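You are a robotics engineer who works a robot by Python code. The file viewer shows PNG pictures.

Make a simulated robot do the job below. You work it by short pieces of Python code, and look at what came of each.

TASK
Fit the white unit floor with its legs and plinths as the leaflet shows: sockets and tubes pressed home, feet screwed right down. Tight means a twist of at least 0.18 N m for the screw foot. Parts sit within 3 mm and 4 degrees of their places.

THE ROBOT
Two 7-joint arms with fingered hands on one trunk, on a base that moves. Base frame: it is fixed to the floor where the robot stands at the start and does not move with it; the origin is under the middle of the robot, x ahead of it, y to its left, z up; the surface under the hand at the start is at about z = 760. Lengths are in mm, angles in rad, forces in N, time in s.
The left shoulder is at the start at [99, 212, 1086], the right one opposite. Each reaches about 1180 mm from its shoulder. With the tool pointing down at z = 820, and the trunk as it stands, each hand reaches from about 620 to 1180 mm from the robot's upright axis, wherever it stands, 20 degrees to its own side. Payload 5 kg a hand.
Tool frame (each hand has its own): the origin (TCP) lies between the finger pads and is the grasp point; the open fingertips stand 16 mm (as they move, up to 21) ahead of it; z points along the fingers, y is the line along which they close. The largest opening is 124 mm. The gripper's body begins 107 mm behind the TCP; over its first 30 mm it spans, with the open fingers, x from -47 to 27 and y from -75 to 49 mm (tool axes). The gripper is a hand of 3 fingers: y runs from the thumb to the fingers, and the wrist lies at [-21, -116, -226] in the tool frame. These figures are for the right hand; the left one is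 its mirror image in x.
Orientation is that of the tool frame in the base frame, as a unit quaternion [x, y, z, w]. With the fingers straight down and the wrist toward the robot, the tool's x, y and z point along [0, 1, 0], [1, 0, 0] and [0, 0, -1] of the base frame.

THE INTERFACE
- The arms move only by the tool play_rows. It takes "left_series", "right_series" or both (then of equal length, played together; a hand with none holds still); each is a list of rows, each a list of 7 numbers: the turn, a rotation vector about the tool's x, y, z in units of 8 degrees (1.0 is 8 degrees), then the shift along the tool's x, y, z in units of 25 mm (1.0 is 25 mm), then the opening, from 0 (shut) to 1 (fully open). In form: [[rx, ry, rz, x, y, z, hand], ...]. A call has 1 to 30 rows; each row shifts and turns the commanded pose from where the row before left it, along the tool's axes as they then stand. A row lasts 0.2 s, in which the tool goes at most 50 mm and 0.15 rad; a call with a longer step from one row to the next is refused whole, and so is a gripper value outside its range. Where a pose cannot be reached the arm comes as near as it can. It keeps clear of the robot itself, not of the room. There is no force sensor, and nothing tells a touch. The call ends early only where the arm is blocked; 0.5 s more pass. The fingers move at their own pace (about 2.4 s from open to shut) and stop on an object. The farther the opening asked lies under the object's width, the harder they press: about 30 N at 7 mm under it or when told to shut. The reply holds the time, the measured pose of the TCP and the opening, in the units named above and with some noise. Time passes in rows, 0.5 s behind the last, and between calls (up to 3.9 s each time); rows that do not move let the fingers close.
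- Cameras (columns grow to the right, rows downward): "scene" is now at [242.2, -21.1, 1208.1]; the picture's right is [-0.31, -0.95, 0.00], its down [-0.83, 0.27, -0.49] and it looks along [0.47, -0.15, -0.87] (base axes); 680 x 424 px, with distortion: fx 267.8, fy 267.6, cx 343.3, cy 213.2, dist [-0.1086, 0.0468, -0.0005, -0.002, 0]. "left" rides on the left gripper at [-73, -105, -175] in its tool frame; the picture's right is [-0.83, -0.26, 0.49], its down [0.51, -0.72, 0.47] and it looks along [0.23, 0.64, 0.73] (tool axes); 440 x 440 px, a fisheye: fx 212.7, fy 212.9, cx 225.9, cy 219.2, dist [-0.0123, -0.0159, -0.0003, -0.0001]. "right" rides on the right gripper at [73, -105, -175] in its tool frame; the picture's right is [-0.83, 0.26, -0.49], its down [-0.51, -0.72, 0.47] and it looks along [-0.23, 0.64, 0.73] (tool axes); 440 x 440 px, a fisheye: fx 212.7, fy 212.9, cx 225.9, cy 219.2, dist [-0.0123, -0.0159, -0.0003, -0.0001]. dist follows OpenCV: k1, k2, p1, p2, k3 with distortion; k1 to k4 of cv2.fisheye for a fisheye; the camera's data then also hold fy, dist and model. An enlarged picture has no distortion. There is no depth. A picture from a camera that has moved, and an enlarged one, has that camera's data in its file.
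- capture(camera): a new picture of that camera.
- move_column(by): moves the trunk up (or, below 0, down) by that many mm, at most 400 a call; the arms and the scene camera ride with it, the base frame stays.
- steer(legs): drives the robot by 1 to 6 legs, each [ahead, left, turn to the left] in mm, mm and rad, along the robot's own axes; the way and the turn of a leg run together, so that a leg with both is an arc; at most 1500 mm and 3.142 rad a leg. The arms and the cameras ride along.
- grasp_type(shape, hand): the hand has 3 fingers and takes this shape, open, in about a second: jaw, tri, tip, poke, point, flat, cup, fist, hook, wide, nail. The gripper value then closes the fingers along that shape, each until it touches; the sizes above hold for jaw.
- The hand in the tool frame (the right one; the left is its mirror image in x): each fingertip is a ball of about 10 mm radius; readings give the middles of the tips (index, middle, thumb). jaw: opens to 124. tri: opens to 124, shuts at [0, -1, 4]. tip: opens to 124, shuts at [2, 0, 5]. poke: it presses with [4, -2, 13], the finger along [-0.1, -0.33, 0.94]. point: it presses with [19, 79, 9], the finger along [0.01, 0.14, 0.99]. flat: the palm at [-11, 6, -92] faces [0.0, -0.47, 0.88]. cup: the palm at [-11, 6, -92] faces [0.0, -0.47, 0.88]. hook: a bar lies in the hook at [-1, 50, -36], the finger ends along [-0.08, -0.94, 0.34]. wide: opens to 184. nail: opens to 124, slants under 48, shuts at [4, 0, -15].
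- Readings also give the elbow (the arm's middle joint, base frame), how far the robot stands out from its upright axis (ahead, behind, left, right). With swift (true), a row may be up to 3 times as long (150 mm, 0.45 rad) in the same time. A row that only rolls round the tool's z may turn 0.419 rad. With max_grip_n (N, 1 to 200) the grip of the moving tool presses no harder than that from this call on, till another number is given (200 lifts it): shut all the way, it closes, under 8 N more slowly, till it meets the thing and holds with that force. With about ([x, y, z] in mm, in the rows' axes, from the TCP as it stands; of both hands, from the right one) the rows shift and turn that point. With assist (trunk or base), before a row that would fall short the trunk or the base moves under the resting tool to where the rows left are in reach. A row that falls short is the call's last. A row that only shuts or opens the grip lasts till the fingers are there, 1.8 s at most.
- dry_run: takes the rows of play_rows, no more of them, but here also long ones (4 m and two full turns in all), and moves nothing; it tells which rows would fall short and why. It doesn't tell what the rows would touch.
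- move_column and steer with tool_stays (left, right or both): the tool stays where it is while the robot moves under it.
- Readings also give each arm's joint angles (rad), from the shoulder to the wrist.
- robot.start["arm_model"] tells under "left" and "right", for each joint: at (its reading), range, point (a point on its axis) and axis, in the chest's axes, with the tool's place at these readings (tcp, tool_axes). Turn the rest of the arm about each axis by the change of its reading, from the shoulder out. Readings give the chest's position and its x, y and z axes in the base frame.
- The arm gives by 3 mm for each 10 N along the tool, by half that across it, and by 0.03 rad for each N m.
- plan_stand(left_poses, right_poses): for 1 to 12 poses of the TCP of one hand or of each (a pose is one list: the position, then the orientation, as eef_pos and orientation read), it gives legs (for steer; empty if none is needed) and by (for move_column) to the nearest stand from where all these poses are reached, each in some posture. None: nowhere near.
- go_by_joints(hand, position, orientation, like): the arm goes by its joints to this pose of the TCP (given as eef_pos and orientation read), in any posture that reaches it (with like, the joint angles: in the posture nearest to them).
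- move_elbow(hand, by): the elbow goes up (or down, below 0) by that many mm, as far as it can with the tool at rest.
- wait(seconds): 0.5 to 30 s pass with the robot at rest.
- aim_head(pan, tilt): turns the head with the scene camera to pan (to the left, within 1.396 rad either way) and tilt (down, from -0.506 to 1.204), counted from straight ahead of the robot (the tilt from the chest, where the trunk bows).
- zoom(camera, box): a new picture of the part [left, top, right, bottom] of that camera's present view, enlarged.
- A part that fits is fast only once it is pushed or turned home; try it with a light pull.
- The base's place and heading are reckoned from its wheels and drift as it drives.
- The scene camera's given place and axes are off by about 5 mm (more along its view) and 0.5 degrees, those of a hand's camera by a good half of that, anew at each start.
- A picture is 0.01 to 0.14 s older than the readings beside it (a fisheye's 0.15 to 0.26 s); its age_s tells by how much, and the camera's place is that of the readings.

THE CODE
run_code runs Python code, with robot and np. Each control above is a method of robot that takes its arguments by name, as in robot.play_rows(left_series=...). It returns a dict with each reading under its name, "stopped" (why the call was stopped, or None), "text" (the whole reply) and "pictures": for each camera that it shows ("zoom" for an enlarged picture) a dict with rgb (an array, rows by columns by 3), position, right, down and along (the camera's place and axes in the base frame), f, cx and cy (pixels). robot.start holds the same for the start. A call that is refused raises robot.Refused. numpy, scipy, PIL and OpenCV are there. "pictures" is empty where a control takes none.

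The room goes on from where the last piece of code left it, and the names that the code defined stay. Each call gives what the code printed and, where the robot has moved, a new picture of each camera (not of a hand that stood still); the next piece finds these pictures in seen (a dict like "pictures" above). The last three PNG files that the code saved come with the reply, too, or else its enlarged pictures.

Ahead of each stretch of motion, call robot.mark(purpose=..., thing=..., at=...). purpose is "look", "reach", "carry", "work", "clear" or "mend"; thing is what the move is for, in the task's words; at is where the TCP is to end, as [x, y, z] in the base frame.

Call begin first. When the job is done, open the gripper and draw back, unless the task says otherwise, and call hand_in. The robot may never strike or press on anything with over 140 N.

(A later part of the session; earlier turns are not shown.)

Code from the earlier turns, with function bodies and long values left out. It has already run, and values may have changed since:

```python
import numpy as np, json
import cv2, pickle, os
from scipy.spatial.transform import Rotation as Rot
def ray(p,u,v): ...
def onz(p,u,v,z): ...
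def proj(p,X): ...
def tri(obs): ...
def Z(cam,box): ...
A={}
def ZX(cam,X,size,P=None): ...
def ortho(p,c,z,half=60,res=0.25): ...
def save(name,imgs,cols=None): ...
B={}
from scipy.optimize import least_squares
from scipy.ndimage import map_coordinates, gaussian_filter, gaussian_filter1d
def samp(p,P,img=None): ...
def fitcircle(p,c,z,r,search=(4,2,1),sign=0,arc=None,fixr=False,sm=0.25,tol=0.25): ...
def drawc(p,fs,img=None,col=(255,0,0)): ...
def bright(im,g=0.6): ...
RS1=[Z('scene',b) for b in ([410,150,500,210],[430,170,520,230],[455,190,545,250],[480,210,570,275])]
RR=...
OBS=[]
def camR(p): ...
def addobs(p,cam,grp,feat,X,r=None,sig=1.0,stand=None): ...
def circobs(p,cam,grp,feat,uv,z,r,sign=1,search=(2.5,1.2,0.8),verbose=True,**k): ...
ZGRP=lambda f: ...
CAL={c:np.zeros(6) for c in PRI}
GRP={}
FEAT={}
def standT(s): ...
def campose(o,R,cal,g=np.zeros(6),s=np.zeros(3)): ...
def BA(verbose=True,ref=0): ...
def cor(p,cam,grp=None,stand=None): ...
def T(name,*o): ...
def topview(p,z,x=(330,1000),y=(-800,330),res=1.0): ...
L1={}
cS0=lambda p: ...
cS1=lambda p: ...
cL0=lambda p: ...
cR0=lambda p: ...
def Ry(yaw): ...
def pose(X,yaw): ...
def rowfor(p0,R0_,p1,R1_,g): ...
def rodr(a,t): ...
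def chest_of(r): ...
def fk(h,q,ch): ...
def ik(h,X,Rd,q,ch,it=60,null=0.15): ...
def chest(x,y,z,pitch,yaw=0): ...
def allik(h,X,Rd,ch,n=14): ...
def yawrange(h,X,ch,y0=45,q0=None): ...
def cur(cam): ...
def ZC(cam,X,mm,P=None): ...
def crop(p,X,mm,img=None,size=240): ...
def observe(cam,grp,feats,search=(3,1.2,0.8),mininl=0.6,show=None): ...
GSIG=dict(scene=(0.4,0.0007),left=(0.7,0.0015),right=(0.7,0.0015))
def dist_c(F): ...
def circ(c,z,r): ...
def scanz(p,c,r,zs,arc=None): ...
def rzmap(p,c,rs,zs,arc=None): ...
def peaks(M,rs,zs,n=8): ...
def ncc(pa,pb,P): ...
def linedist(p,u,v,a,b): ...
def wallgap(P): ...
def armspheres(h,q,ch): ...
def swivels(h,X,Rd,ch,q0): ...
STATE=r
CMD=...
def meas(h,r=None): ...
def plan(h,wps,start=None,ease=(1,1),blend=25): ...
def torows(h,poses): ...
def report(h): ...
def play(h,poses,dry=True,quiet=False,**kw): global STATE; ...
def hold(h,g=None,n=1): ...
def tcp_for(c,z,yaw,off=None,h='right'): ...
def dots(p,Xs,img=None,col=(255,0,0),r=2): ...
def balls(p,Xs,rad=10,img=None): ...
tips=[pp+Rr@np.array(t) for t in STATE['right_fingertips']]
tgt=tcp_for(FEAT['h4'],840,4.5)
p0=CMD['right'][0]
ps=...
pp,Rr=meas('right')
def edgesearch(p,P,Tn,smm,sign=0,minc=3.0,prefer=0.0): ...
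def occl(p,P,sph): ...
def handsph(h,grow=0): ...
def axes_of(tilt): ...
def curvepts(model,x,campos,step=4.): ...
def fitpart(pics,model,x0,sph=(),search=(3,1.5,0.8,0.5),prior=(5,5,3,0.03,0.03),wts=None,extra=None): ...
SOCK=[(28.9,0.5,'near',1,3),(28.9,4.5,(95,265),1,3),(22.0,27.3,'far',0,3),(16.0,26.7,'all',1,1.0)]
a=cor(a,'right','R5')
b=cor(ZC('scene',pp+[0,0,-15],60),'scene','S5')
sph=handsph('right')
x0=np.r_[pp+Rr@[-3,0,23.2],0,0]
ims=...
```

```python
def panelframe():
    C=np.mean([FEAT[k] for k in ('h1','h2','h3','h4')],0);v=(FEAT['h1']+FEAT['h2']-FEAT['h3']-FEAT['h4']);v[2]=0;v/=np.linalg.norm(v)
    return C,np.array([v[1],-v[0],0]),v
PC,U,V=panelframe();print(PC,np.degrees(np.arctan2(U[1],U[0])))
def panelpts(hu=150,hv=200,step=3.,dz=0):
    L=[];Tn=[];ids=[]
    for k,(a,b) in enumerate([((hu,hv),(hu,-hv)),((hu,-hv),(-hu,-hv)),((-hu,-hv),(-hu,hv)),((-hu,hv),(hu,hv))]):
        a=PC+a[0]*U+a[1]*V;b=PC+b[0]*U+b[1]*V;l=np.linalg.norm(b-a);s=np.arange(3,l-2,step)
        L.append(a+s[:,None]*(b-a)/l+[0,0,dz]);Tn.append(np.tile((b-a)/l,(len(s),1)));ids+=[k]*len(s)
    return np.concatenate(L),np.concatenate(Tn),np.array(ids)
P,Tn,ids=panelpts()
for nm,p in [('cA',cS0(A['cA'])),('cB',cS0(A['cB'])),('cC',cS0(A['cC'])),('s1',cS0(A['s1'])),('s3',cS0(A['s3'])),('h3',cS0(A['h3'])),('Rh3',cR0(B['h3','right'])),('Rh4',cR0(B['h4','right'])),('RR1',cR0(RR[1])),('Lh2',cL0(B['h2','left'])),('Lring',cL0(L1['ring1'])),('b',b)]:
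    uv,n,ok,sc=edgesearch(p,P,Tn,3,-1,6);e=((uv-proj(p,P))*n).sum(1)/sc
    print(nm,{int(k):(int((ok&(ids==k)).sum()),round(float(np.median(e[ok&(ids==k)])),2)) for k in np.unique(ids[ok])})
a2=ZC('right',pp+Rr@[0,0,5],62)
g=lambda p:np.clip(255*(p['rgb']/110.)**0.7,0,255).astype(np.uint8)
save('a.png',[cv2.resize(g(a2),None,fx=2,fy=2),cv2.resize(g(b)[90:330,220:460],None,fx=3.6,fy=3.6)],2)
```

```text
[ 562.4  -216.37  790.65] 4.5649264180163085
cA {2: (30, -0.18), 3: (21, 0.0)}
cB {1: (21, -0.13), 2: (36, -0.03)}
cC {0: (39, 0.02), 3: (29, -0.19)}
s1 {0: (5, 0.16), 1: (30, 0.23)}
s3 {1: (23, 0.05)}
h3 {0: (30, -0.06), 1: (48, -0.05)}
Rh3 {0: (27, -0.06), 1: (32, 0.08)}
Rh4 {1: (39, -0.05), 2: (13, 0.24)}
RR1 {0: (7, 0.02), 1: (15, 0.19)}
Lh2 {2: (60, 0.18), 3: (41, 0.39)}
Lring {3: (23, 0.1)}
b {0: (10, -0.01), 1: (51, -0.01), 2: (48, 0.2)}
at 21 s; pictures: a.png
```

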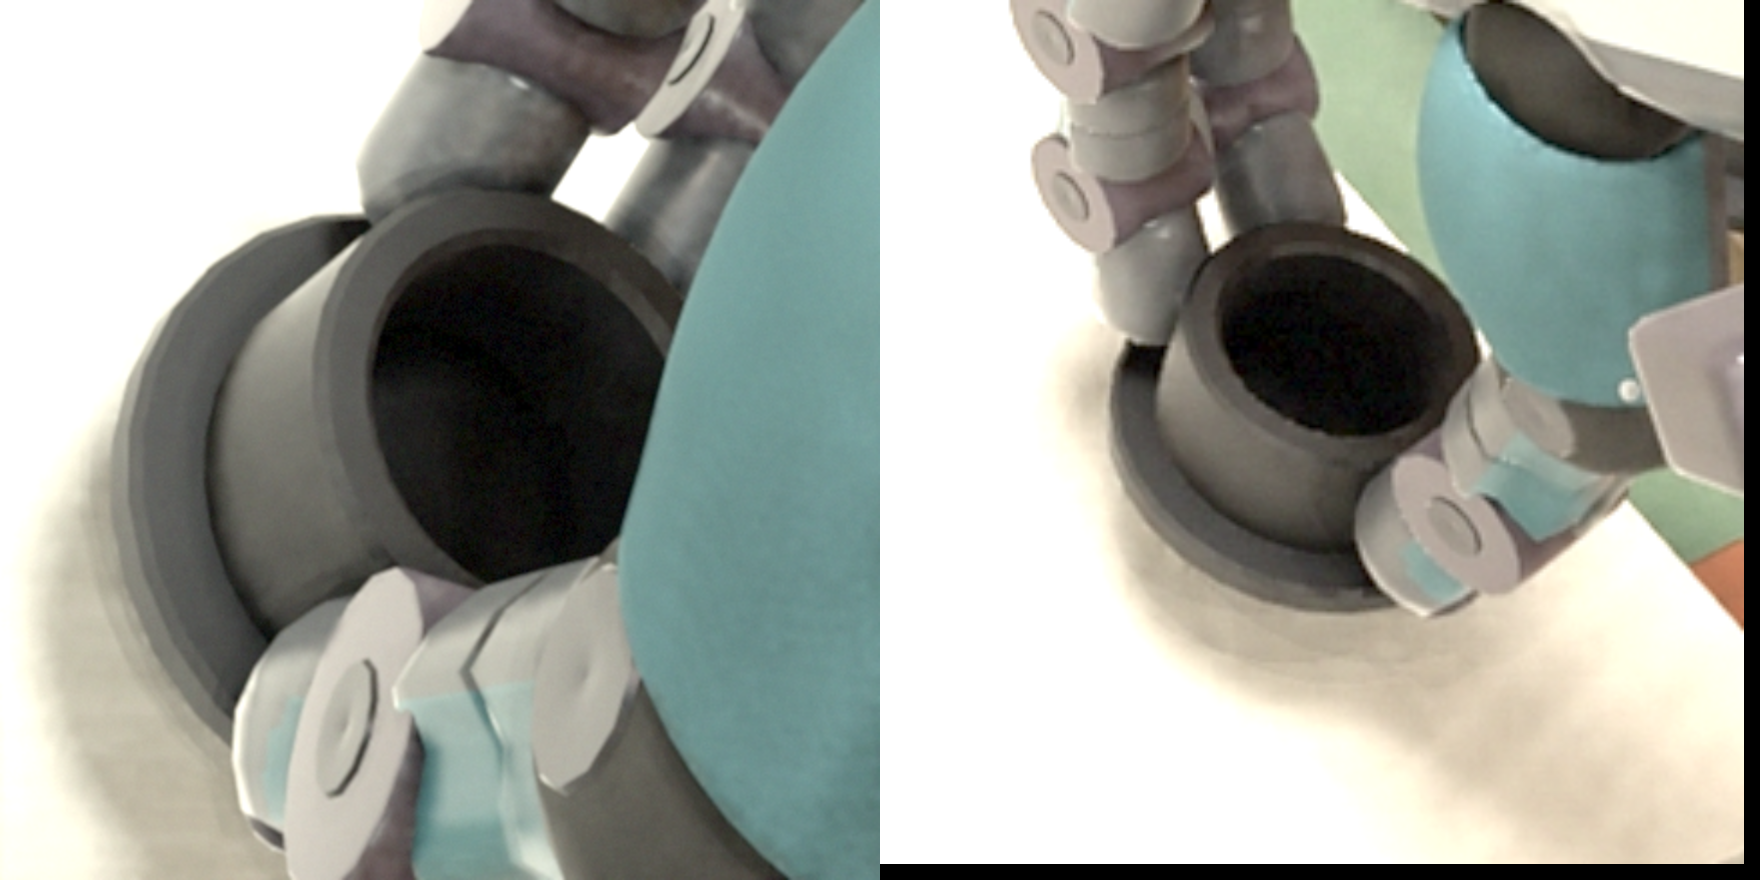

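```python
OPEN_HOLES=['h1','h2','h3','h4'];REGC={}   # REGC: further circles for registering: name -> (centre, r)
def register(cam,grp,sph=None,skip=(),show=None,verbose=True,search=(3,1.2,0.6)):
    raw=cur(cam);GRP[cam,grp]=np.zeros(6);p0=cor(raw,cam);H,W=raw['rgb'].shape[:2]
    sph=(handsph('right',4)+handsph('left',4)) if sph is None else sph
    P,Tn,ids=panelpts(step=4.);sg=-np.ones(len(P));mc=np.full(len(P),7.)
    th=np.radians(np.arange(0,360,10.))
    cs={k:(FEAT[k],7.22) for k in OPEN_HOLES};cs.update(REGC)
    for j,(k,(c,r)) in enumerate(cs.items()):
        if k in skip: continue
        P=np.r_[P,c+r*np.stack([np.cos(th),np.sin(th),0*th],-1)];Tn=np.r_[Tn,np.stack([np.sin(th),-np.cos(th),0*th],-1)]
        ids=np.r_[ids,[4+j]*len(th)];sg=np.r_[sg,np.ones(len(th))];mc=np.r_[mc,np.full(len(th),2.5)]
    uv=proj(p0,P);vis=occl(p0,P,sph)&(uv[:,0]>3)&(uv[:,0]<W-3)&(uv[:,1]>3)&(uv[:,1]<H-3)
    if cam!='scene': vis&=np.hypot(uv[:,0]-226,uv[:,1]-219)<172
    P,Tn,ids,sg,mc,uv=P[vis],Tn[vis],ids[vis],sg[vis],mc[vis],uv[vis]
    w,h=(W/5.5,H/5.5) if cam=='scene' else (80,80);todo=np.ones(len(P),bool);tiles=[]
    while todo.sum()>4 and len(tiles)<9:
        c=uv[todo];cnt=((np.abs(c[:,None,0]-c[None,:,0])<0.42*w)&(np.abs(c[:,None,1]-c[None,:,1])<0.42*h)).sum(1);m=c[cnt.argmax()]
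        l=min(max(m[0]-w/2,0),W-w);t=min(max(m[1]-h/2,0),H-h);zp=Z(cam,[l,t,l+w,t+h]);q=proj(cor(zp,cam),P);hh,ww=zp['rgb'].shape[:2]
        ins=todo&(q[:,0]>14)&(q[:,0]<ww-14)&(q[:,1]>14)&(q[:,1]<hh-14);tiles.append((zp,ins))
        todo&=~ins;todo&=~((np.abs(uv[:,0]-m[0])<0.2*w)&(np.abs(uv[:,1]-m[1])<0.2*h))
    g=np.zeros(6);pr=np.r_[[GSIG[cam][0]]*3,[GSIG[cam][1]]*3]*1.3
    for s in search:
        D=[];GRP[cam,grp]=g
        for zp,ins in tiles:
            if ins.sum()<2: continue
            q=cor(zp,cam,grp);u_,n,ok,sc=edgesearch(q,P[ins],Tn[ins],s,sg[ins],mc[ins])
            if ok.sum()>1: D.append((zp,P[ins][ok],u_[ok],n[ok],sc[ok],ids[ins][ok]))
        def parts(g):
            GRP[cam,grp]=g;return np.concatenate([((proj(cor(zp,cam,grp),Pk)-u_)*n).sum(1)/sc for zp,Pk,u_,n,sc,_ in D])
        o=least_squares(lambda g:np.r_[parts(g)/0.45,g/pr],g,loss='cauchy',f_scale=max(0.6,s/1.5),x_scale=pr);g=o.x
    e=parts(g);I=np.concatenate([d[5] for d in D]);GRP[cam,grp]=g
    if verbose: print('reg',cam,g[:3],np.degrees(g[3:]),'n',len(e),'inl %.2f'%(np.abs(e)<0.3).mean(),{int(k):(int((I==k).sum()),round(float(np.median(e[I==k])),2)) for k in np.unique(I)})
    return g
register('right','r5');register('scene','s5')
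def handcam_pose(h,grp):
    """the tool's pose as the registered hand camera gives it"""
    p=cor(cur(h),h,grp);m=1 if h=='right' else -1
    Rc=CAMR[h]@Rot.from_rotvec(CAL[h][3:]).as_matrix();oc=CAMO[h]+CAMR[h]@CAL[h][:3]
    Rt=camR(p)@Rc.T;return p['position']-Rt@oc,Rt
Mc=np.array([[-83.1,-50.6,-23.2],[26.1,-72.2,64.05],[-49.2,47.1,73.2]])/100;U_,_,Vt=np.linalg.svd(Mc);Mc=U_@Vt
CAMR={'right':Mc,'left':np.diag([-1,1,1])@Mc@np.diag([-1,1,1])};CAMO={'right':np.array([73,-105,-175.]),'left':np.array([-73,-105,-175.])}
pt,Rt=handcam_pose('right','r5');print('tool by camera - cmd',pt-CMD['right'][0],np.degrees(Rot.from_matrix(Rt@CMD['right'][1].T).as_rotvec()))
def thumbsph(h): return handsph(h)[22:]
SOCK=[(29.1,0.5,'near',1,3),(28.75,4.5,(95,265),1,3),(21.9,27.3,'far',0,2),(16.12,26.7,'all',1,0.7),(22.2,5,(-70,70),0,0.7)]
a=cor(a2,'right','r5');a_=cor(ZC('right',pp+Rr@[0,0,10],80),'right','r5');b=cor(b,'scene','s5')
x0=np.r_[pp[:2]+(Rr@[-3,0,0])[:2],FEAT['h4'][2]+26.4,0,0]
for ps_,sz in (([a_],0.05),([b],0.05),([a_,b],0.05),([a_,b],3)):
    x,info,ims=fitpart(ps_,SOCK,x0,thumbsph('right'),prior=(5,5,sz,0.02,0.02));print(x[:3]-FEAT['h4'],np.degrees(x[3:]),info)
save('a.png',ims,2)
```

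```text
reg right [-0.54  0.    0.46] [ 0.06 -0.03 -0.01] n 155 inl 0.98 {0: (84, -0.01), 1: (6, -0.07), 2: (52, 0.01), 4: (13, 0.1)}
reg scene [-0.43 -0.12  0.55] [-0.02  0.   -0.04] n 417 inl 0.99 {0: (99, -0.01), 1: (30, -0.0), 2: (99, 0.01), 3: (74, -0.01), 4: (36, -0.01), 5: (36, -0.09), 6: (36, -0.0), 7: (7, 0.0)}
tool by camera - cmd [-0.45  0.45  0.13] [ 0.04 -0.04  0.18]
[-0.43  0.14 26.41] [-1.03 -0.41] [{0: (22, -0.2), 1: (7, -0.03), 2: (9, 0.19), 3: (50, -0.12), 4: (16, 0.09)}]
[-1.58  0.65 26.4 ] [-0.96  0.  ] [{0: (28, -0.03), 1: (3, -0.05), 2: (39, 0.35), 3: (62, -0.07), 4: (22, 0.19)}]
[-0.67 -0.3  24.43] [-0.88  1.11] [{0: (22, 0.11), 1: (1, -0.5), 2: (3, -0.3), 3: (32, 0.01), 4: (12, 0.24)}, {0: (26, -0.19), 1: (3, 0.0), 2: (37, 0.15), 3: (61, -0.1), 4: (21, 0.07)}]
[-0.46 -0.38 24.28] [-0.87  0.62] [{0: (22, 0.04), 1: (2, -0.53), 2: (4, -0.34), 3: (28, 0.01), 4: (12, 0.3)}, {0: (26, -0.18), 1: (3, 0.04), 2: (39, 0.14), 3: (64, -0.08), 4: (21, 0.13)}]
at 21 s; pictures: a.png
```

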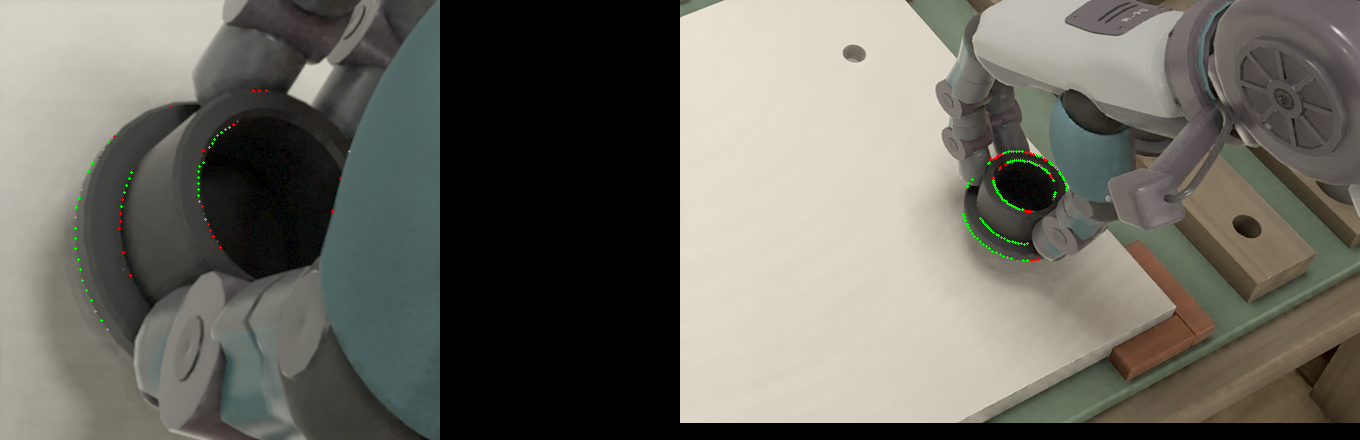

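```python
def thumbsph(h):
    pp,Rr=meas(h);m=np.array([1 if h=='right' else -1,1,1]);t=np.array(STATE[h+'_fingertips'][2]);S=[]
    b=np.array([t[0],0.55*t[1]-32,-42])
    for s in np.linspace(0,1,7): S.append((t*(1-s)+b*s,10.5+(2.5 if s>0.1 else 0)))
    S+=[(np.array(c)*m,r) for c,r in [((-2,-50,-60),15),((-4,-46,-80),19),((-6,-42,-100),21)]]
    return [(pp+Rr@c,r) for c,r in S]
for ps_,sz in (([a_],0.05),([a_],3),([b],0.05),([a_,b],0.3),([a_,b],3)):
    x,info,ims=fitpart(ps_,SOCK,x0,thumbsph('right'),prior=(5,5,sz,0.02,0.02));print(x[:3]-FEAT['h4'],np.degrees(x[3:]),info)
save('a.png',[ims[0],balls(a_,[s[0] for s in thumbsph('right')[-3:]],19)],2)
```

```text
[-0.44  0.16 26.41] [-0.97 -0.51] [{0: (24, -0.2), 1: (7, -0.03), 2: (9, 0.16), 3: (61, -0.12), 4: (18, 0.11)}]
[-1.46  0.43 28.01] [-1.32 -0.39] [{0: (24, -0.06), 1: (6, -0.12), 2: (9, 0.36), 3: (57, -0.03), 4: (18, 0.14)}]
[-1.56  0.71 26.4 ] [-0.77 -0.21] [{0: (28, -0.05), 1: (3, -0.05), 2: (38, 0.31), 3: (73, -0.09), 4: (23, 0.2)}]
[-0.2  -0.28 24.26] [-0.41 -0.63] [{0: (24, 0.07), 1: (3, -0.03), 2: (3, -0.55), 3: (18, -0.09), 4: (14, 0.14)}, {0: (26, -0.14), 1: (4, 0.05), 2: (38, 0.14), 3: (75, -0.1), 4: (23, 0.15)}]
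[-0.22 -0.28 24.35] [-0.51 -0.7 ] [{0: (25, 0.06), 1: (3, -0.03), 2: (3, -0.52), 3: (19, -0.08), 4: (11, 0.19)}, {0: (27, -0.14), 1: (4, 0.15), 2: (39, 0.17), 3: (75, -0.07), 4: (23, 0.12)}]
at 21 s; pictures: a.png
```

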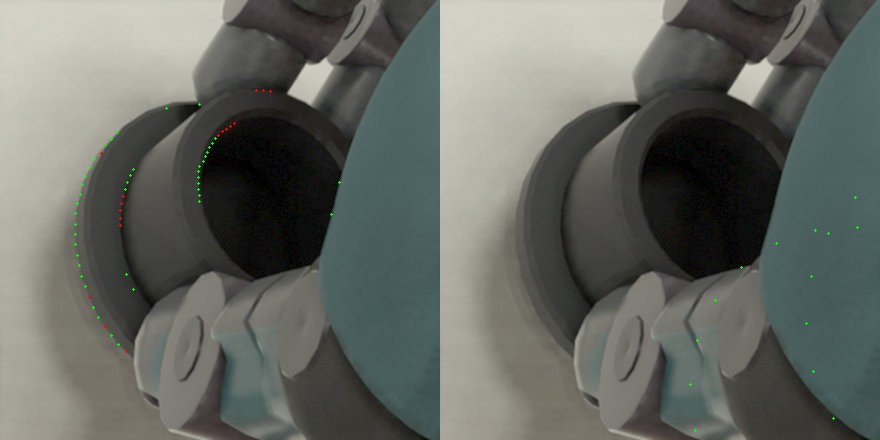

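```python
robot.mark(purpose='work',thing='socket',at=[float(a) for a in CMD['right'][0]+[0.9,-0.3,-26.4]])
pA=CMD['right'][0]+[0.9,-0.3,0];zhome=pA[2]-26.4
ps=plan('right',[(pA+[0,0,-10],None,None,6),(np.r_[pA[:2],zhome+5],None,None,3)],blend=0.1)
r=play('right',ps)
def sockfit(grp,c,dz,sz=0.3,cams=('right','scene'),h='right'):
    out={};ims=[]
    for cam in cams:
        register(cam,grp,verbose=False)
        p=cor(ZC(cam,np.array(c)+[0,0,dz+14],80),cam,grp)
        x,info,im=fitpart([p],SOCK,np.r_[c[:2],c[2]+dz,0,0],thumbsph(h),prior=(5,5,sz,0.02,0.02));ims+=im
        print(cam,'off',x[:3]-c,'tilt',np.degrees(x[3:]),info);out[cam]=x
        if cam==h:
            pt,Rt=handcam_pose(h,grp);print('  tool by camera - cmd',pt-CMD[h][0],np.degrees(Rot.from_matrix(Rt@CMD[h][1].T).as_rotvec()),'in tool',Rt.T@(x[:3]-pt))
    save('a.png',ims,2);return out
OPEN_HOLES.remove('h4')
o=sockfit('p6',FEAT['h4'],5,0.05)
```

```text
right t 22.6 tcp [ 499.3 -362.9  820.2] meas-cmd [-0.59  1.05  1.6 ] rot [ 0.01 -0.16  0.12] w 30.2 tips [[8.9, 23.9, 5.3], [-16.6, 25.3, 4.5], [0.9, -29.6, 4.6]]
   q [-0.061, 0.623, 0.211, 2.068, 0.637, -1.152, 0.056] elbow [-51.6, -428.9, 973.6] chest [7.2, 66.3, 1358.0] stopped None
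right off [ 2.24 -1.08  5.  ] tilt [-2.28  1.49] [{0: (14, -0.09), 1: (7, -0.36), 2: (13, 0.03), 3: (36, 0.01), 4: (19, 0.18)}]
  tool by camera - cmd [-0.04  0.24  2.51] [-0.04 -0.12  0.19] in tool [-4.27  1.14 25.47]
scene off [ 1.61 -1.78  5.  ] tilt [ 0.07 -0.11] [{0: (30, -0.1), 1: (2, -0.01), 2: (33, 0.1), 3: (44, -0.09), 4: (24, 0.13)}]
at 23 s; pictures: scene, right, a.png
```

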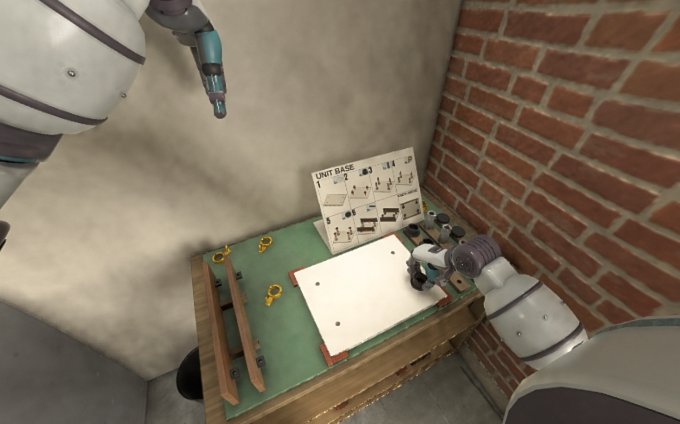

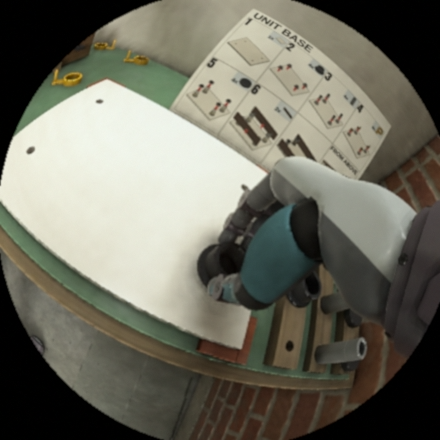

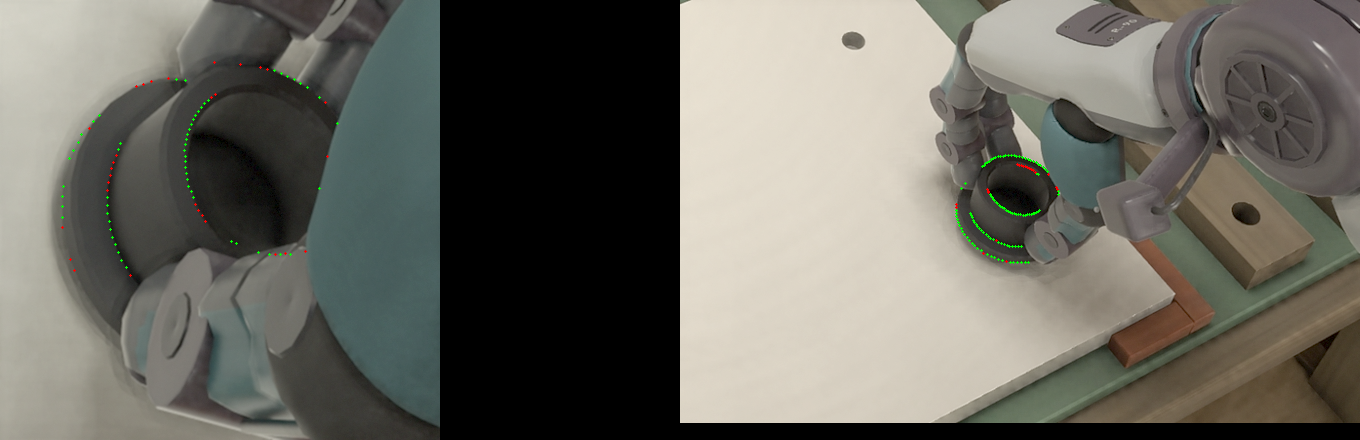

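```python
ps=plan('right',[(np.r_[pA[:2],zhome-4],None,None,3)])
r=play('right',ps)
def sockz(grp,c,dz,cams=('right','scene'),h='right',sxy=0.1):
    out={};ims=[]
    for cam in cams:
        register(cam,grp,verbose=False)
        p=cor(ZC(cam,np.array(c)+[0,0,dz+14],80),cam,grp);best=None
        for d in (dz,dz+3,dz+6):
            x,info,im=fitpart([p],SOCK,np.r_[c[:2],c[2]+d,0,0],thumbsph(h),prior=(sxy,sxy,10,0.01,0.01))
            s=(im[0]==[0,255,0]).all(-1).sum()
            if best is None or s>best[0]: best=(s,x,info,im)
        s,x,info,im=best;ims+=im
        print(cam,'off',x[:3]-c,'tilt',np.degrees(x[3:]),info);out[cam]=x
        if cam==h:
            pt,Rt=handcam_pose(h,grp);print('  tool by camera - cmd',pt-CMD[h][0],np.degrees(Rot.from_matrix(Rt@CMD[h][1].T).as_rotvec()),'in tool',Rt.T@(x[:3]-pt))
    save('a.png',ims,2);return out
o=sockz('p7',FEAT['h4'],0.5)
```

```text
right t 23.7 tcp [ 499.9 -362.9  816.9] meas-cmd [0.01 1.05 7.3 ] rot [-0.23 -0.25  0.12] w 30.5 tips [[8.9, 23.9, 5.3], [-16.4, 24.4, 4.2], [0.9, -29.6, 4.6]]
   q [-0.063, 0.618, 0.204, 2.059, 0.63, -1.141, 0.052] elbow [-50.6, -432.0, 971.7] chest [7.4, 67.4, 1357.7] stopped None
right off [-0.   -0.    5.69] tilt [-4.31  0.14] [{0: (14, -0.11), 1: (7, 0.01), 2: (5, 0.09), 3: (34, 0.01), 4: (18, 0.17)}]
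  tool by camera - cmd [-0.03  0.83  6.87] [-0.13 -0.29  0.23] in tool [-3.56 -1.11 20.13]
scene off [-0.02 -0.04  3.85] tilt [-1.88 -0.28] [{0: (30, -0.02), 1: (1, -0.48), 2: (30, 0.2), 3: (45, -0.08), 4: (24, 0.2)}]
at 24 s; pictures: scene, right, a.png
```

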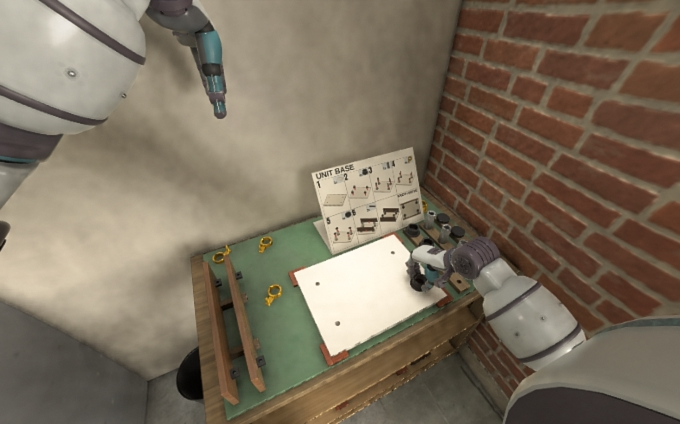

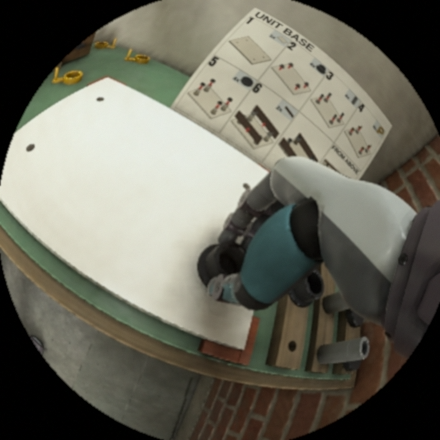

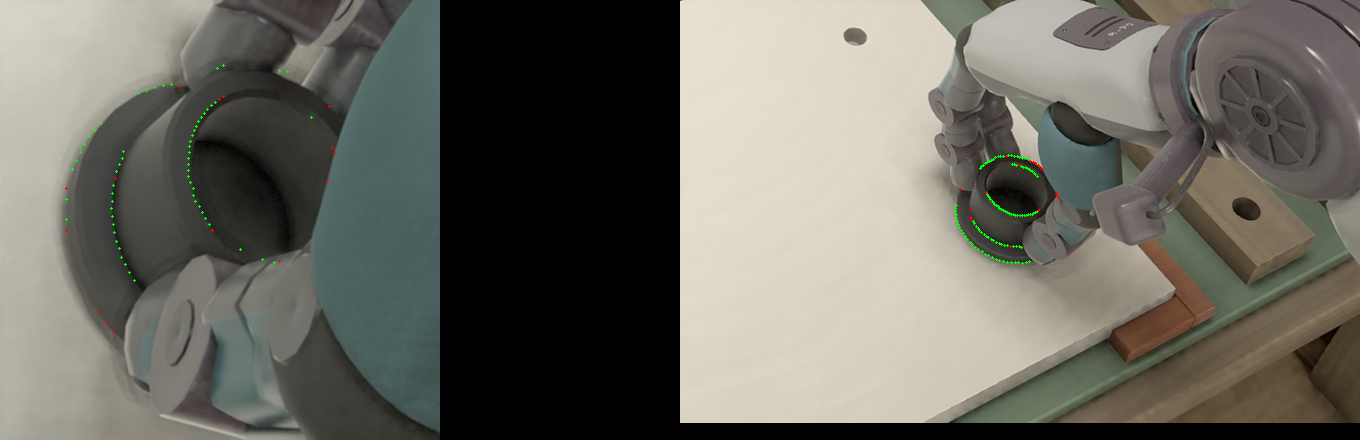

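```python
pA=pA+[0,-0.7,0]
ps=plan('right',[(np.r_[pA[:2],zhome-13],None,None,3)])
r=play('right',ps)
o=sockz('p8',FEAT['h4'],0.0)
```

```text
right t 24.8 tcp [ 499.8 -363.7  810.8] meas-cmd [-0.09  0.95 10.2 ] rot [-0.16 -0.17  0.12] w 30.7 tips [[8.9, 23.9, 5.3], [-16.4, 24.4, 4.2], [0.3, -30.0, 4.0]]
   q [-0.061, 0.616, 0.201, 2.047, 0.628, -1.133, 0.049] elbow [-48.5, -428.1, 973.9] chest [6.1, 66.9, 1358.2] stopped None
right off [ 3.52 -3.12 -5.56] tilt [ 0.16 -0.42] [{0: (23, -0.04), 1: (5, -0.2), 2: (19, -0.02), 3: (28, -0.01), 4: (19, 0.15)}]
  tool by camera - cmd [ 2.43 -1.9   6.75] [ 0.41 -0.95  0.93] in tool [-3.52 -0.35 22.23]
scene off [ 2.11 -2.14 -4.07] tilt [-0.04  0.12] [{0: (31, -0.05), 1: (4, 0.18), 2: (30, 0.05), 3: (38, -0.04), 4: (24, 0.14)}]
at 25 s; pictures: scene, right, a.png
```

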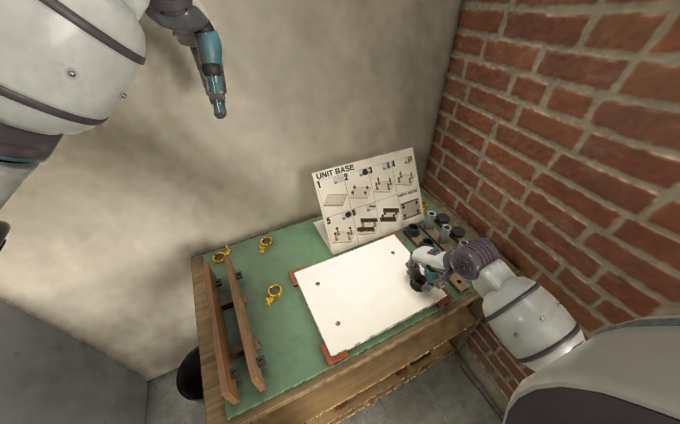

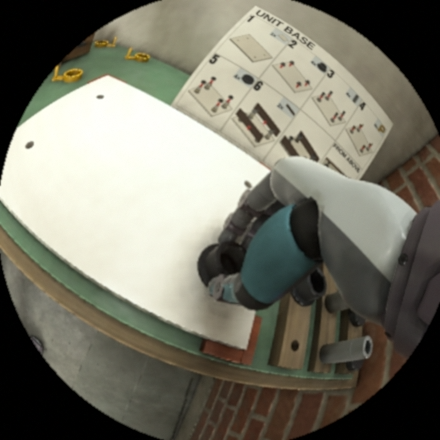

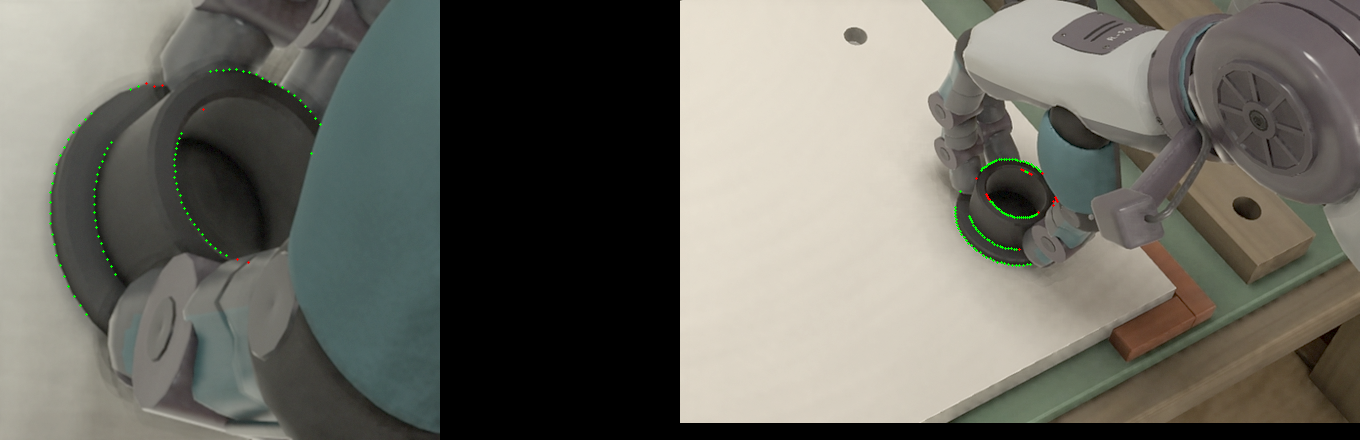

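```python
_ls=least_squares
def rob(e,c): return np.sign(e)*c*np.sqrt(np.log1p((e/c)**2))
def least_squares(f,x0,loss='linear',f_scale=1.0,**k):
    """with cauchy: the last len(x0) residuals are priors and stay quadratic"""
    if loss=='cauchy' and len(x0)>3:
        n=len(x0)
        def g(x):
            e=f(x);return np.r_[rob(e[:-n],f_scale),e[-n:]]
        return _ls(g,x0,**k)
    return _ls(f,x0,loss=loss,f_scale=f_scale,**k)
register('scene','p8');register('right','p8')
ims=[]
n=len(OBS);observe('scene','p8x',['h1','h2','h3','s1'],show=ims);del OBS[n:]
o=sockz('p8',FEAT['h4'],0.0,sxy=0.03)
```

```text
reg scene [-0.32 -0.1   0.38] [-0.02 -0.02 -0.03] n 404 inl 1.00 {0: (99, -0.02), 1: (27, 0.01), 2: (96, 0.0), 3: (74, -0.0), 4: (36, -0.02), 5: (36, -0.1), 6: (36, -0.0)}
reg right [ 0.48  1.07 -0.99] [ 0.09  0.02 -0.01] n 136 inl 0.98 {0: (79, -0.0), 1: (3, -0.38), 2: (45, 0.02), 6: (9, -0.15)}
scene p8x h1 d [-0.1  -0.39] r 7.15 inl 1.00 
scene p8x h2 d [ 0.   -0.28] r 7.24 inl 1.00 
scene p8x h3 d [-0.08 -0.32] r 7.03 inl 0.97 
scene p8x s1 d [-0.37 -0.4 ] r 15.99 inl 0.89 
right off [-0.   -0.02  0.65] tilt [ 0.48 -0.32] [{0: (25, 0.03), 1: (5, -0.04), 2: (18, 0.18), 3: (35, -0.01), 4: (20, 0.14)}]
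  tool by camera - cmd [-0.13  0.95 11.63] [-0.13 -0.11  0.11] in tool [-3.02 -0.89 20.93]
scene off [-0.   -0.    0.12] tilt [-0.12  0.13] [{0: (31, -0.01), 1: (2, -0.16), 2: (28, 0.24), 3: (36, -0.01), 4: (26, 0.15)}]
at 25 s; pictures: a.png
```

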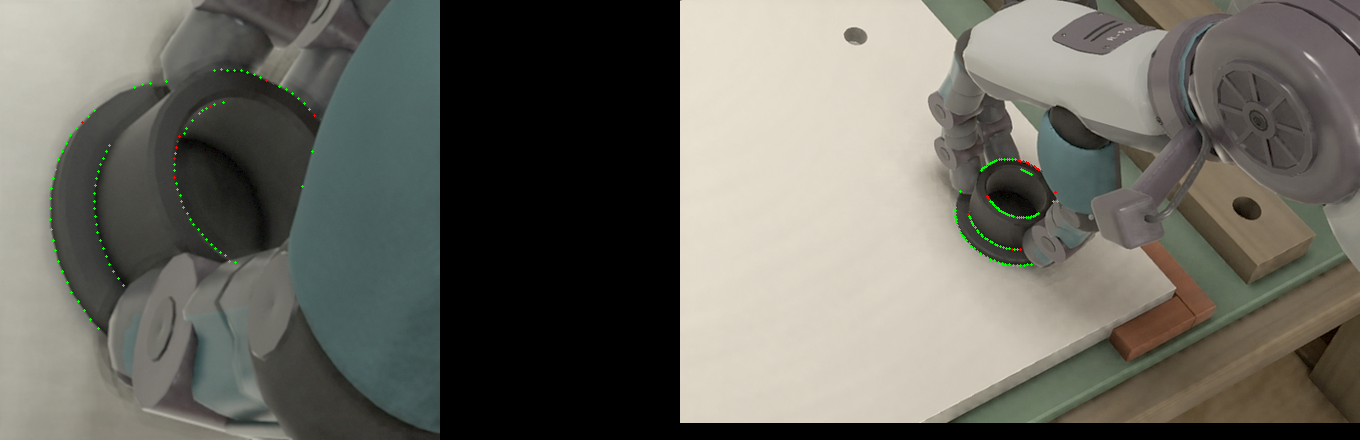

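```python
zc=CMD['right'][0][2]+11.6
ps=plan('right',[(np.r_[pA[:2]+[0,0.5],zc+1.8],None,None,5)])
r=play('right',ps)
o=sockz('p9',FEAT['h4'],0.0,sxy=0.03)
```

```text
right t 26.0 tcp [ 499.8 -363.4  812.1] meas-cmd [-0.09  0.75 -1.9 ] rot [-0.01  0.16  0.12] w 30.3 tips [[8.9, 23.9, 5.3], [-15.8, 24.9, 3.8], [0.3, -30.0, 4.0]]
   q [-0.063, 0.62, 0.204, 2.056, 0.632, -1.14, 0.052] elbow [-51.9, -428.0, 973.7] chest [8.7, 66.9, 1358.1] stopped None
right off [-0.   -0.02  0.51] tilt [ 0.04 -0.41] [{0: (25, 0.06), 1: (4, 0.11), 2: (11, 0.43), 3: (30, -0.07), 4: (19, 0.2)}]
  tool by camera - cmd [-0.01  0.33 -1.52] [-0.01 -0.01  0.12] in tool [-2.94 -0.98 21.31]
scene off [-0.   -0.    0.12] tilt [-0.09  0.1 ] [{0: (31, 0.0), 1: (2, 0.29), 2: (30, 0.34), 3: (37, -0.08), 4: (25, 0.11)}]
at 26 s; pictures: scene, a.png
```

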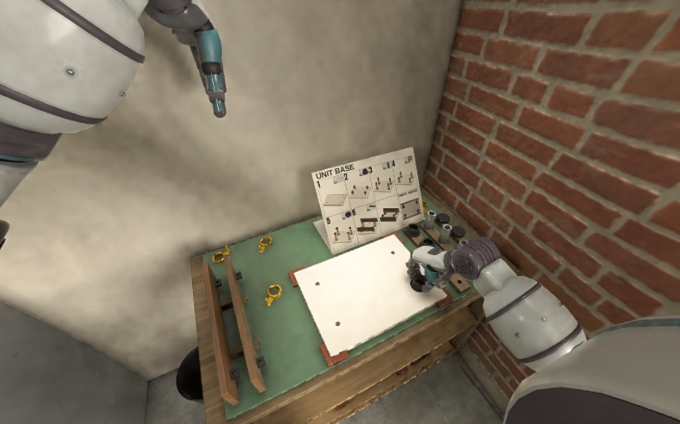

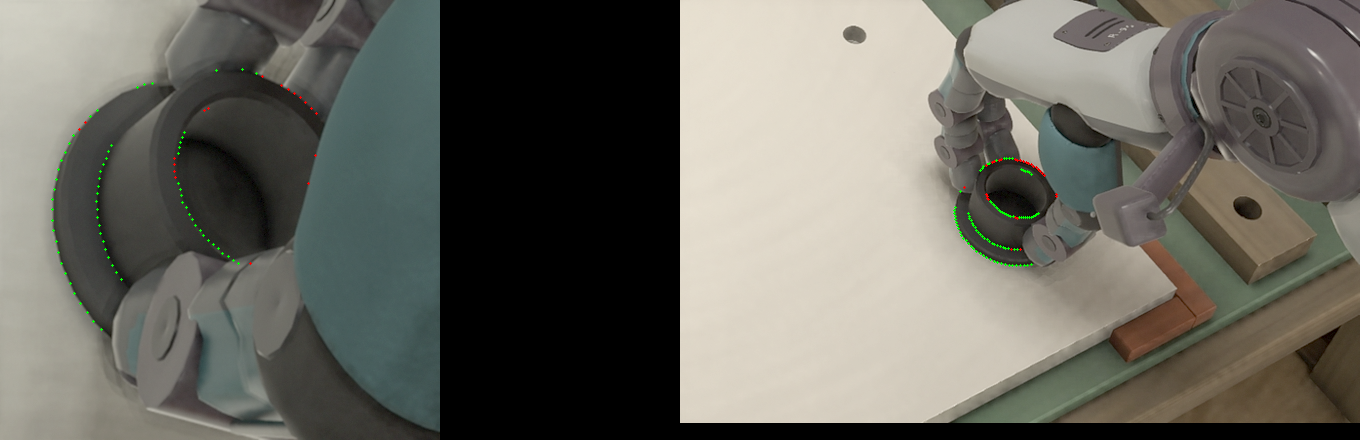

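```python
OFF=np.array([-3,-0.9,0.]);GO=0.485
def fl(X): return [round(float(a),1) for a in X]
def release_to(h,g,up,thing):
    robot.mark(purpose='clear',thing=thing,at=fl(CMD[h][0]+[0,0,up]))
    play(h,hold(h,g),quiet=True,dry=False)
def fetch_socket(k,via=(),zt=852):
    p0=CMD['right'][0].copy();g=tcp_for(FEAT[k],816,4.5)
    robot.mark(purpose='reach',thing='socket',at=fl(g))
    ps=plan('right',[(p0+[0,0,24],None,GO,14),(np.r_[p0[:2],zt+6],None,GO,25)]+list(via)+[(np.r_[g[:2],zt+6],4.5,GO,36),(g+[0,0,20],None,GO,18),(g,None,GO,9)],blend=18)
    ps+=[(ps[-1][0],ps[-1][1],0.0)]
    play('right',ps)
    assert 26<STATE['right_width']<42
def carry_socket(hk,yaw,zt=876):
    p0=CMD['right'][0].copy();t=tcp_for(FEAT[hk],836,yaw)
    robot.mark(purpose='carry',thing='socket',at=fl(t-[0,0,22.4]))
    ps=plan('right',[(p0+[0,0,20],None,None,9),(np.r_[p0[:2],zt],None,None,22),(np.r_[t[:2],zt],yaw,None,38),(t,None,None,14)],blend=22)
    play('right',ps)
release_to('right',GO,40,'socket')
fetch_socket('s3')
carry_socket('h2',55)
OPEN_HOLES.remove('h2')
o=sockfit('p10',FEAT['h2'],22.4,0.05)
```

```text
right t 31.6 tcp [ 539.5 -486.5  815.2] meas-cmd [-0.22 -0.46 -0.8 ] rot [0.   0.   0.12] w 34.2 tips [[7.5, 24.7, 6.5], [-16.5, 25.1, 5.1], [0.4, -34.3, 3.8]]
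   q [0.017, 0.733, 0.278, 1.801, 0.852, -1.073, -0.141] elbow [-14.7, -471.9, 1005.7] chest [6.6, 66.7, 1357.3] stopped None
right t 35.9 tcp [474.2 -76.4 836.8] meas-cmd [ 0.04 -1.14  0.8 ] rot [0.18 0.18 0.2 ] w 31.5 tips [[8.4, 24.9, 4.2], [-16.2, 24.1, 5.2], [0.1, -29.4, 3.3]]
   q [0.23, 0.625, -0.333, 2.169, 0.838, -1.264, -0.347] elbow [60.2, -414.5, 958.2] chest [6.9, 66.7, 1357.1] stopped None
right off [ 4.04 -0.51 22.39] tilt [-1.91 -6.91] [{0: (23, 0.2), 1: (8, -0.09), 2: (13, 0.13), 3: (45, -0.07), 4: (9, 0.01)}]
  tool by camera - cmd [ 2.76 -1.52  0.31] [ 0.18 -0.1   0.21] in tool [-3.49  0.57 23.27]
scene off [-1.29 -2.03 22.4 ] tilt [-0.11  0.  ] [{0: (37, -0.04), 1: (6, 0.57), 2: (35, 0.4), 3: (63, -0.07), 4: (30, 0.17)}]
at 36 s; pictures: scene, right, a.png
```

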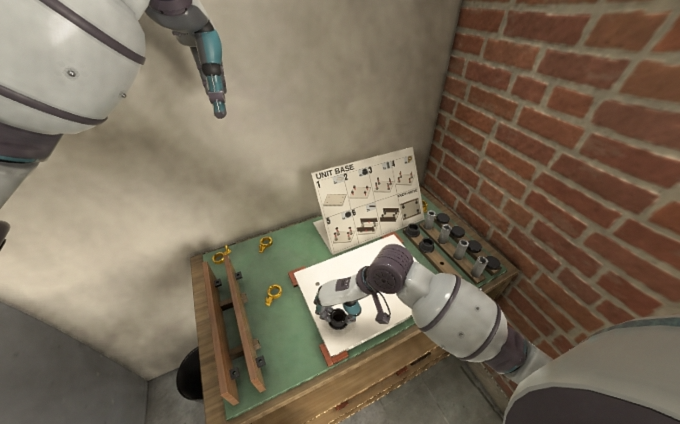

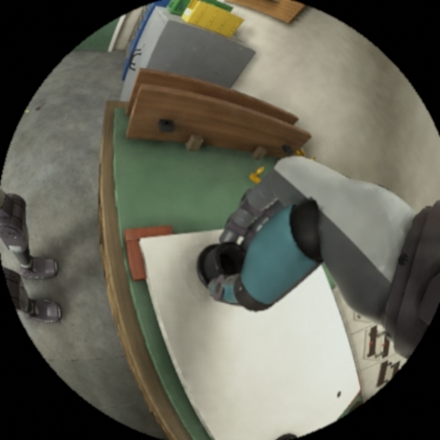

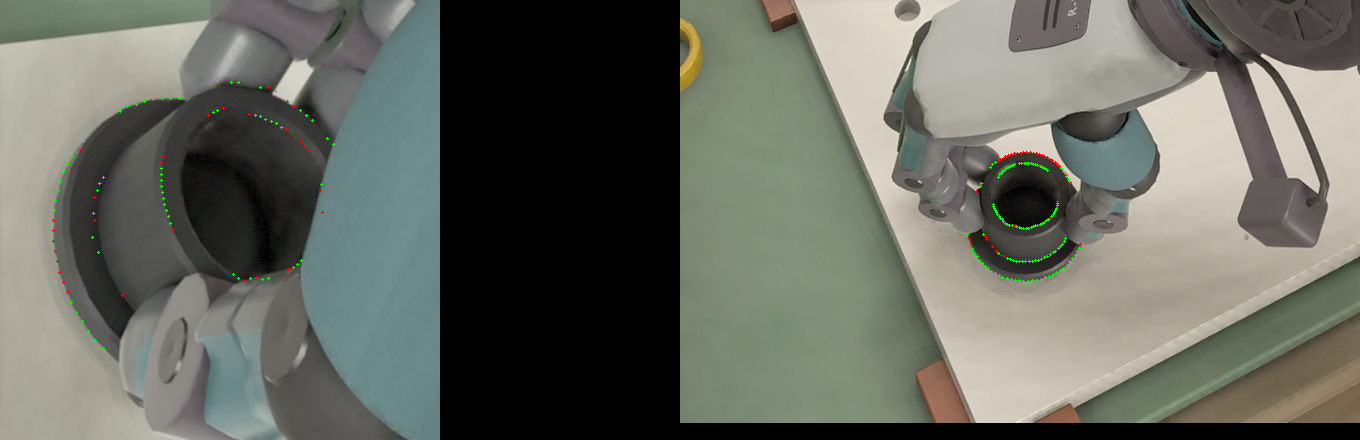

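```python
def greens(im): return int((im==[0,255,0]).all(-1).sum())
def partfit(cam,grp,model,c,dz,mm,zc,sz=0.05,starts=None,tilt=0.012,h='right',reg=True,sxy=5,extra=None,sph=None):
    if reg: register(cam,grp,search=(5,2,1,0.6))
    p=cor(ZC(cam,np.array(c)+[0,0,dz+zc],mm),cam,grp);best=None
    for d in starts or [(0,0,0),(2,0,0),(-2,0,0),(0,2,0),(0,-2,0),(2,2,0),(-2,-2,0),(2,-2,0),(-2,2,0)]:
        x,info,im=fitpart([p],model,np.r_[np.array(c)+[0,0,dz]+d,0,0],thumbsph(h) if sph is None else sph,search=(1.6,1.0,0.6,0.5),prior=(sxy,sxy,sz,tilt,tilt),extra=extra)
        s=greens(im[0])
        if best is None or s>best[0]: best=(s,x,info,im)
    s,x,info,im=best
    print(cam,'off',x[:3]-c,'tilt',np.degrees(x[3:]),info)
    if cam==h:
        pt,Rt=handcam_pose(h,grp);print('  tool by camera - cmd',pt-CMD[h][0],np.degrees(Rot.from_matrix(Rt@CMD[h][1].T).as_rotvec()),'in tool',Rt.T@(x[:3]-pt))
    return x,im[0],p
def closest(xs,ps):
    """two fits at a guessed height: slide each along its ray"""
    A_=np.zeros((3,3));b_=np.zeros(3);ds=[]
    for x,p in zip(xs,ps):
        d=x[:3]+[0,0,15]-p['position'];d/=np.linalg.norm(d);M=np.eye(3)-np.outer(d,d);A_+=M;b_+=M@x[:3];ds.append(d)
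    X=np.linalg.solve(A_,b_);return X,[round(float(np.linalg.norm(np.cross(X-x[:3],d))),2) for x,d in zip(xs,ds)],np.degrees(np.arccos(ds[0]@ds[1]))
def sockfit(grp,c,dz):
    o=[partfit(cam,grp,SOCK,c,dz,80,14) for cam in ('right','scene')]
    X,e,an=closest([a[0] for a in o],[a[2] for a in o]);print('rays meet at',X-c,e,'angle %.0f'%an)
    save('a.png',[a[1] for a in o],2);return o
o=sockfit('p10',FEAT['h2'],22.4)
```

```text
reg right [ 1.78 -0.91  0.88] [ 0.07  0.11 -0.03] n 54 inl 1.00 {2: (31, -0.01), 3: (23, -0.01)}
right off [ 3.11 -0.89 22.41] tilt [0.29 0.46] [{0: (25, -0.25), 1: (8, 0.01), 2: (14, 0.04), 3: (58, -0.07), 4: (20, 0.05)}]
  tool by camera - cmd [ 2.75 -1.52  0.31] [ 0.18 -0.1   0.22] in tool [-2.94 -0.28 23.24]
reg scene [-0.2   0.02  0.51] [-0.02 -0.02 -0.03] n 210 inl 1.00 {0: (86, -0.01), 1: (5, 0.13), 2: (31, -0.11), 3: (71, -0.01), 4: (17, -0.12)}
scene off [-1.32 -2.01 22.4 ] tilt [-0.03  0.  ] [{0: (37, -0.08), 1: (5, 0.49), 2: (34, 0.38), 3: (63, -0.09), 4: (29, 0.2)}]
rays meet at [-2.39 -1.81 27.97] [1.56, 1.56] angle 22
at 36 s; pictures: a.png
```

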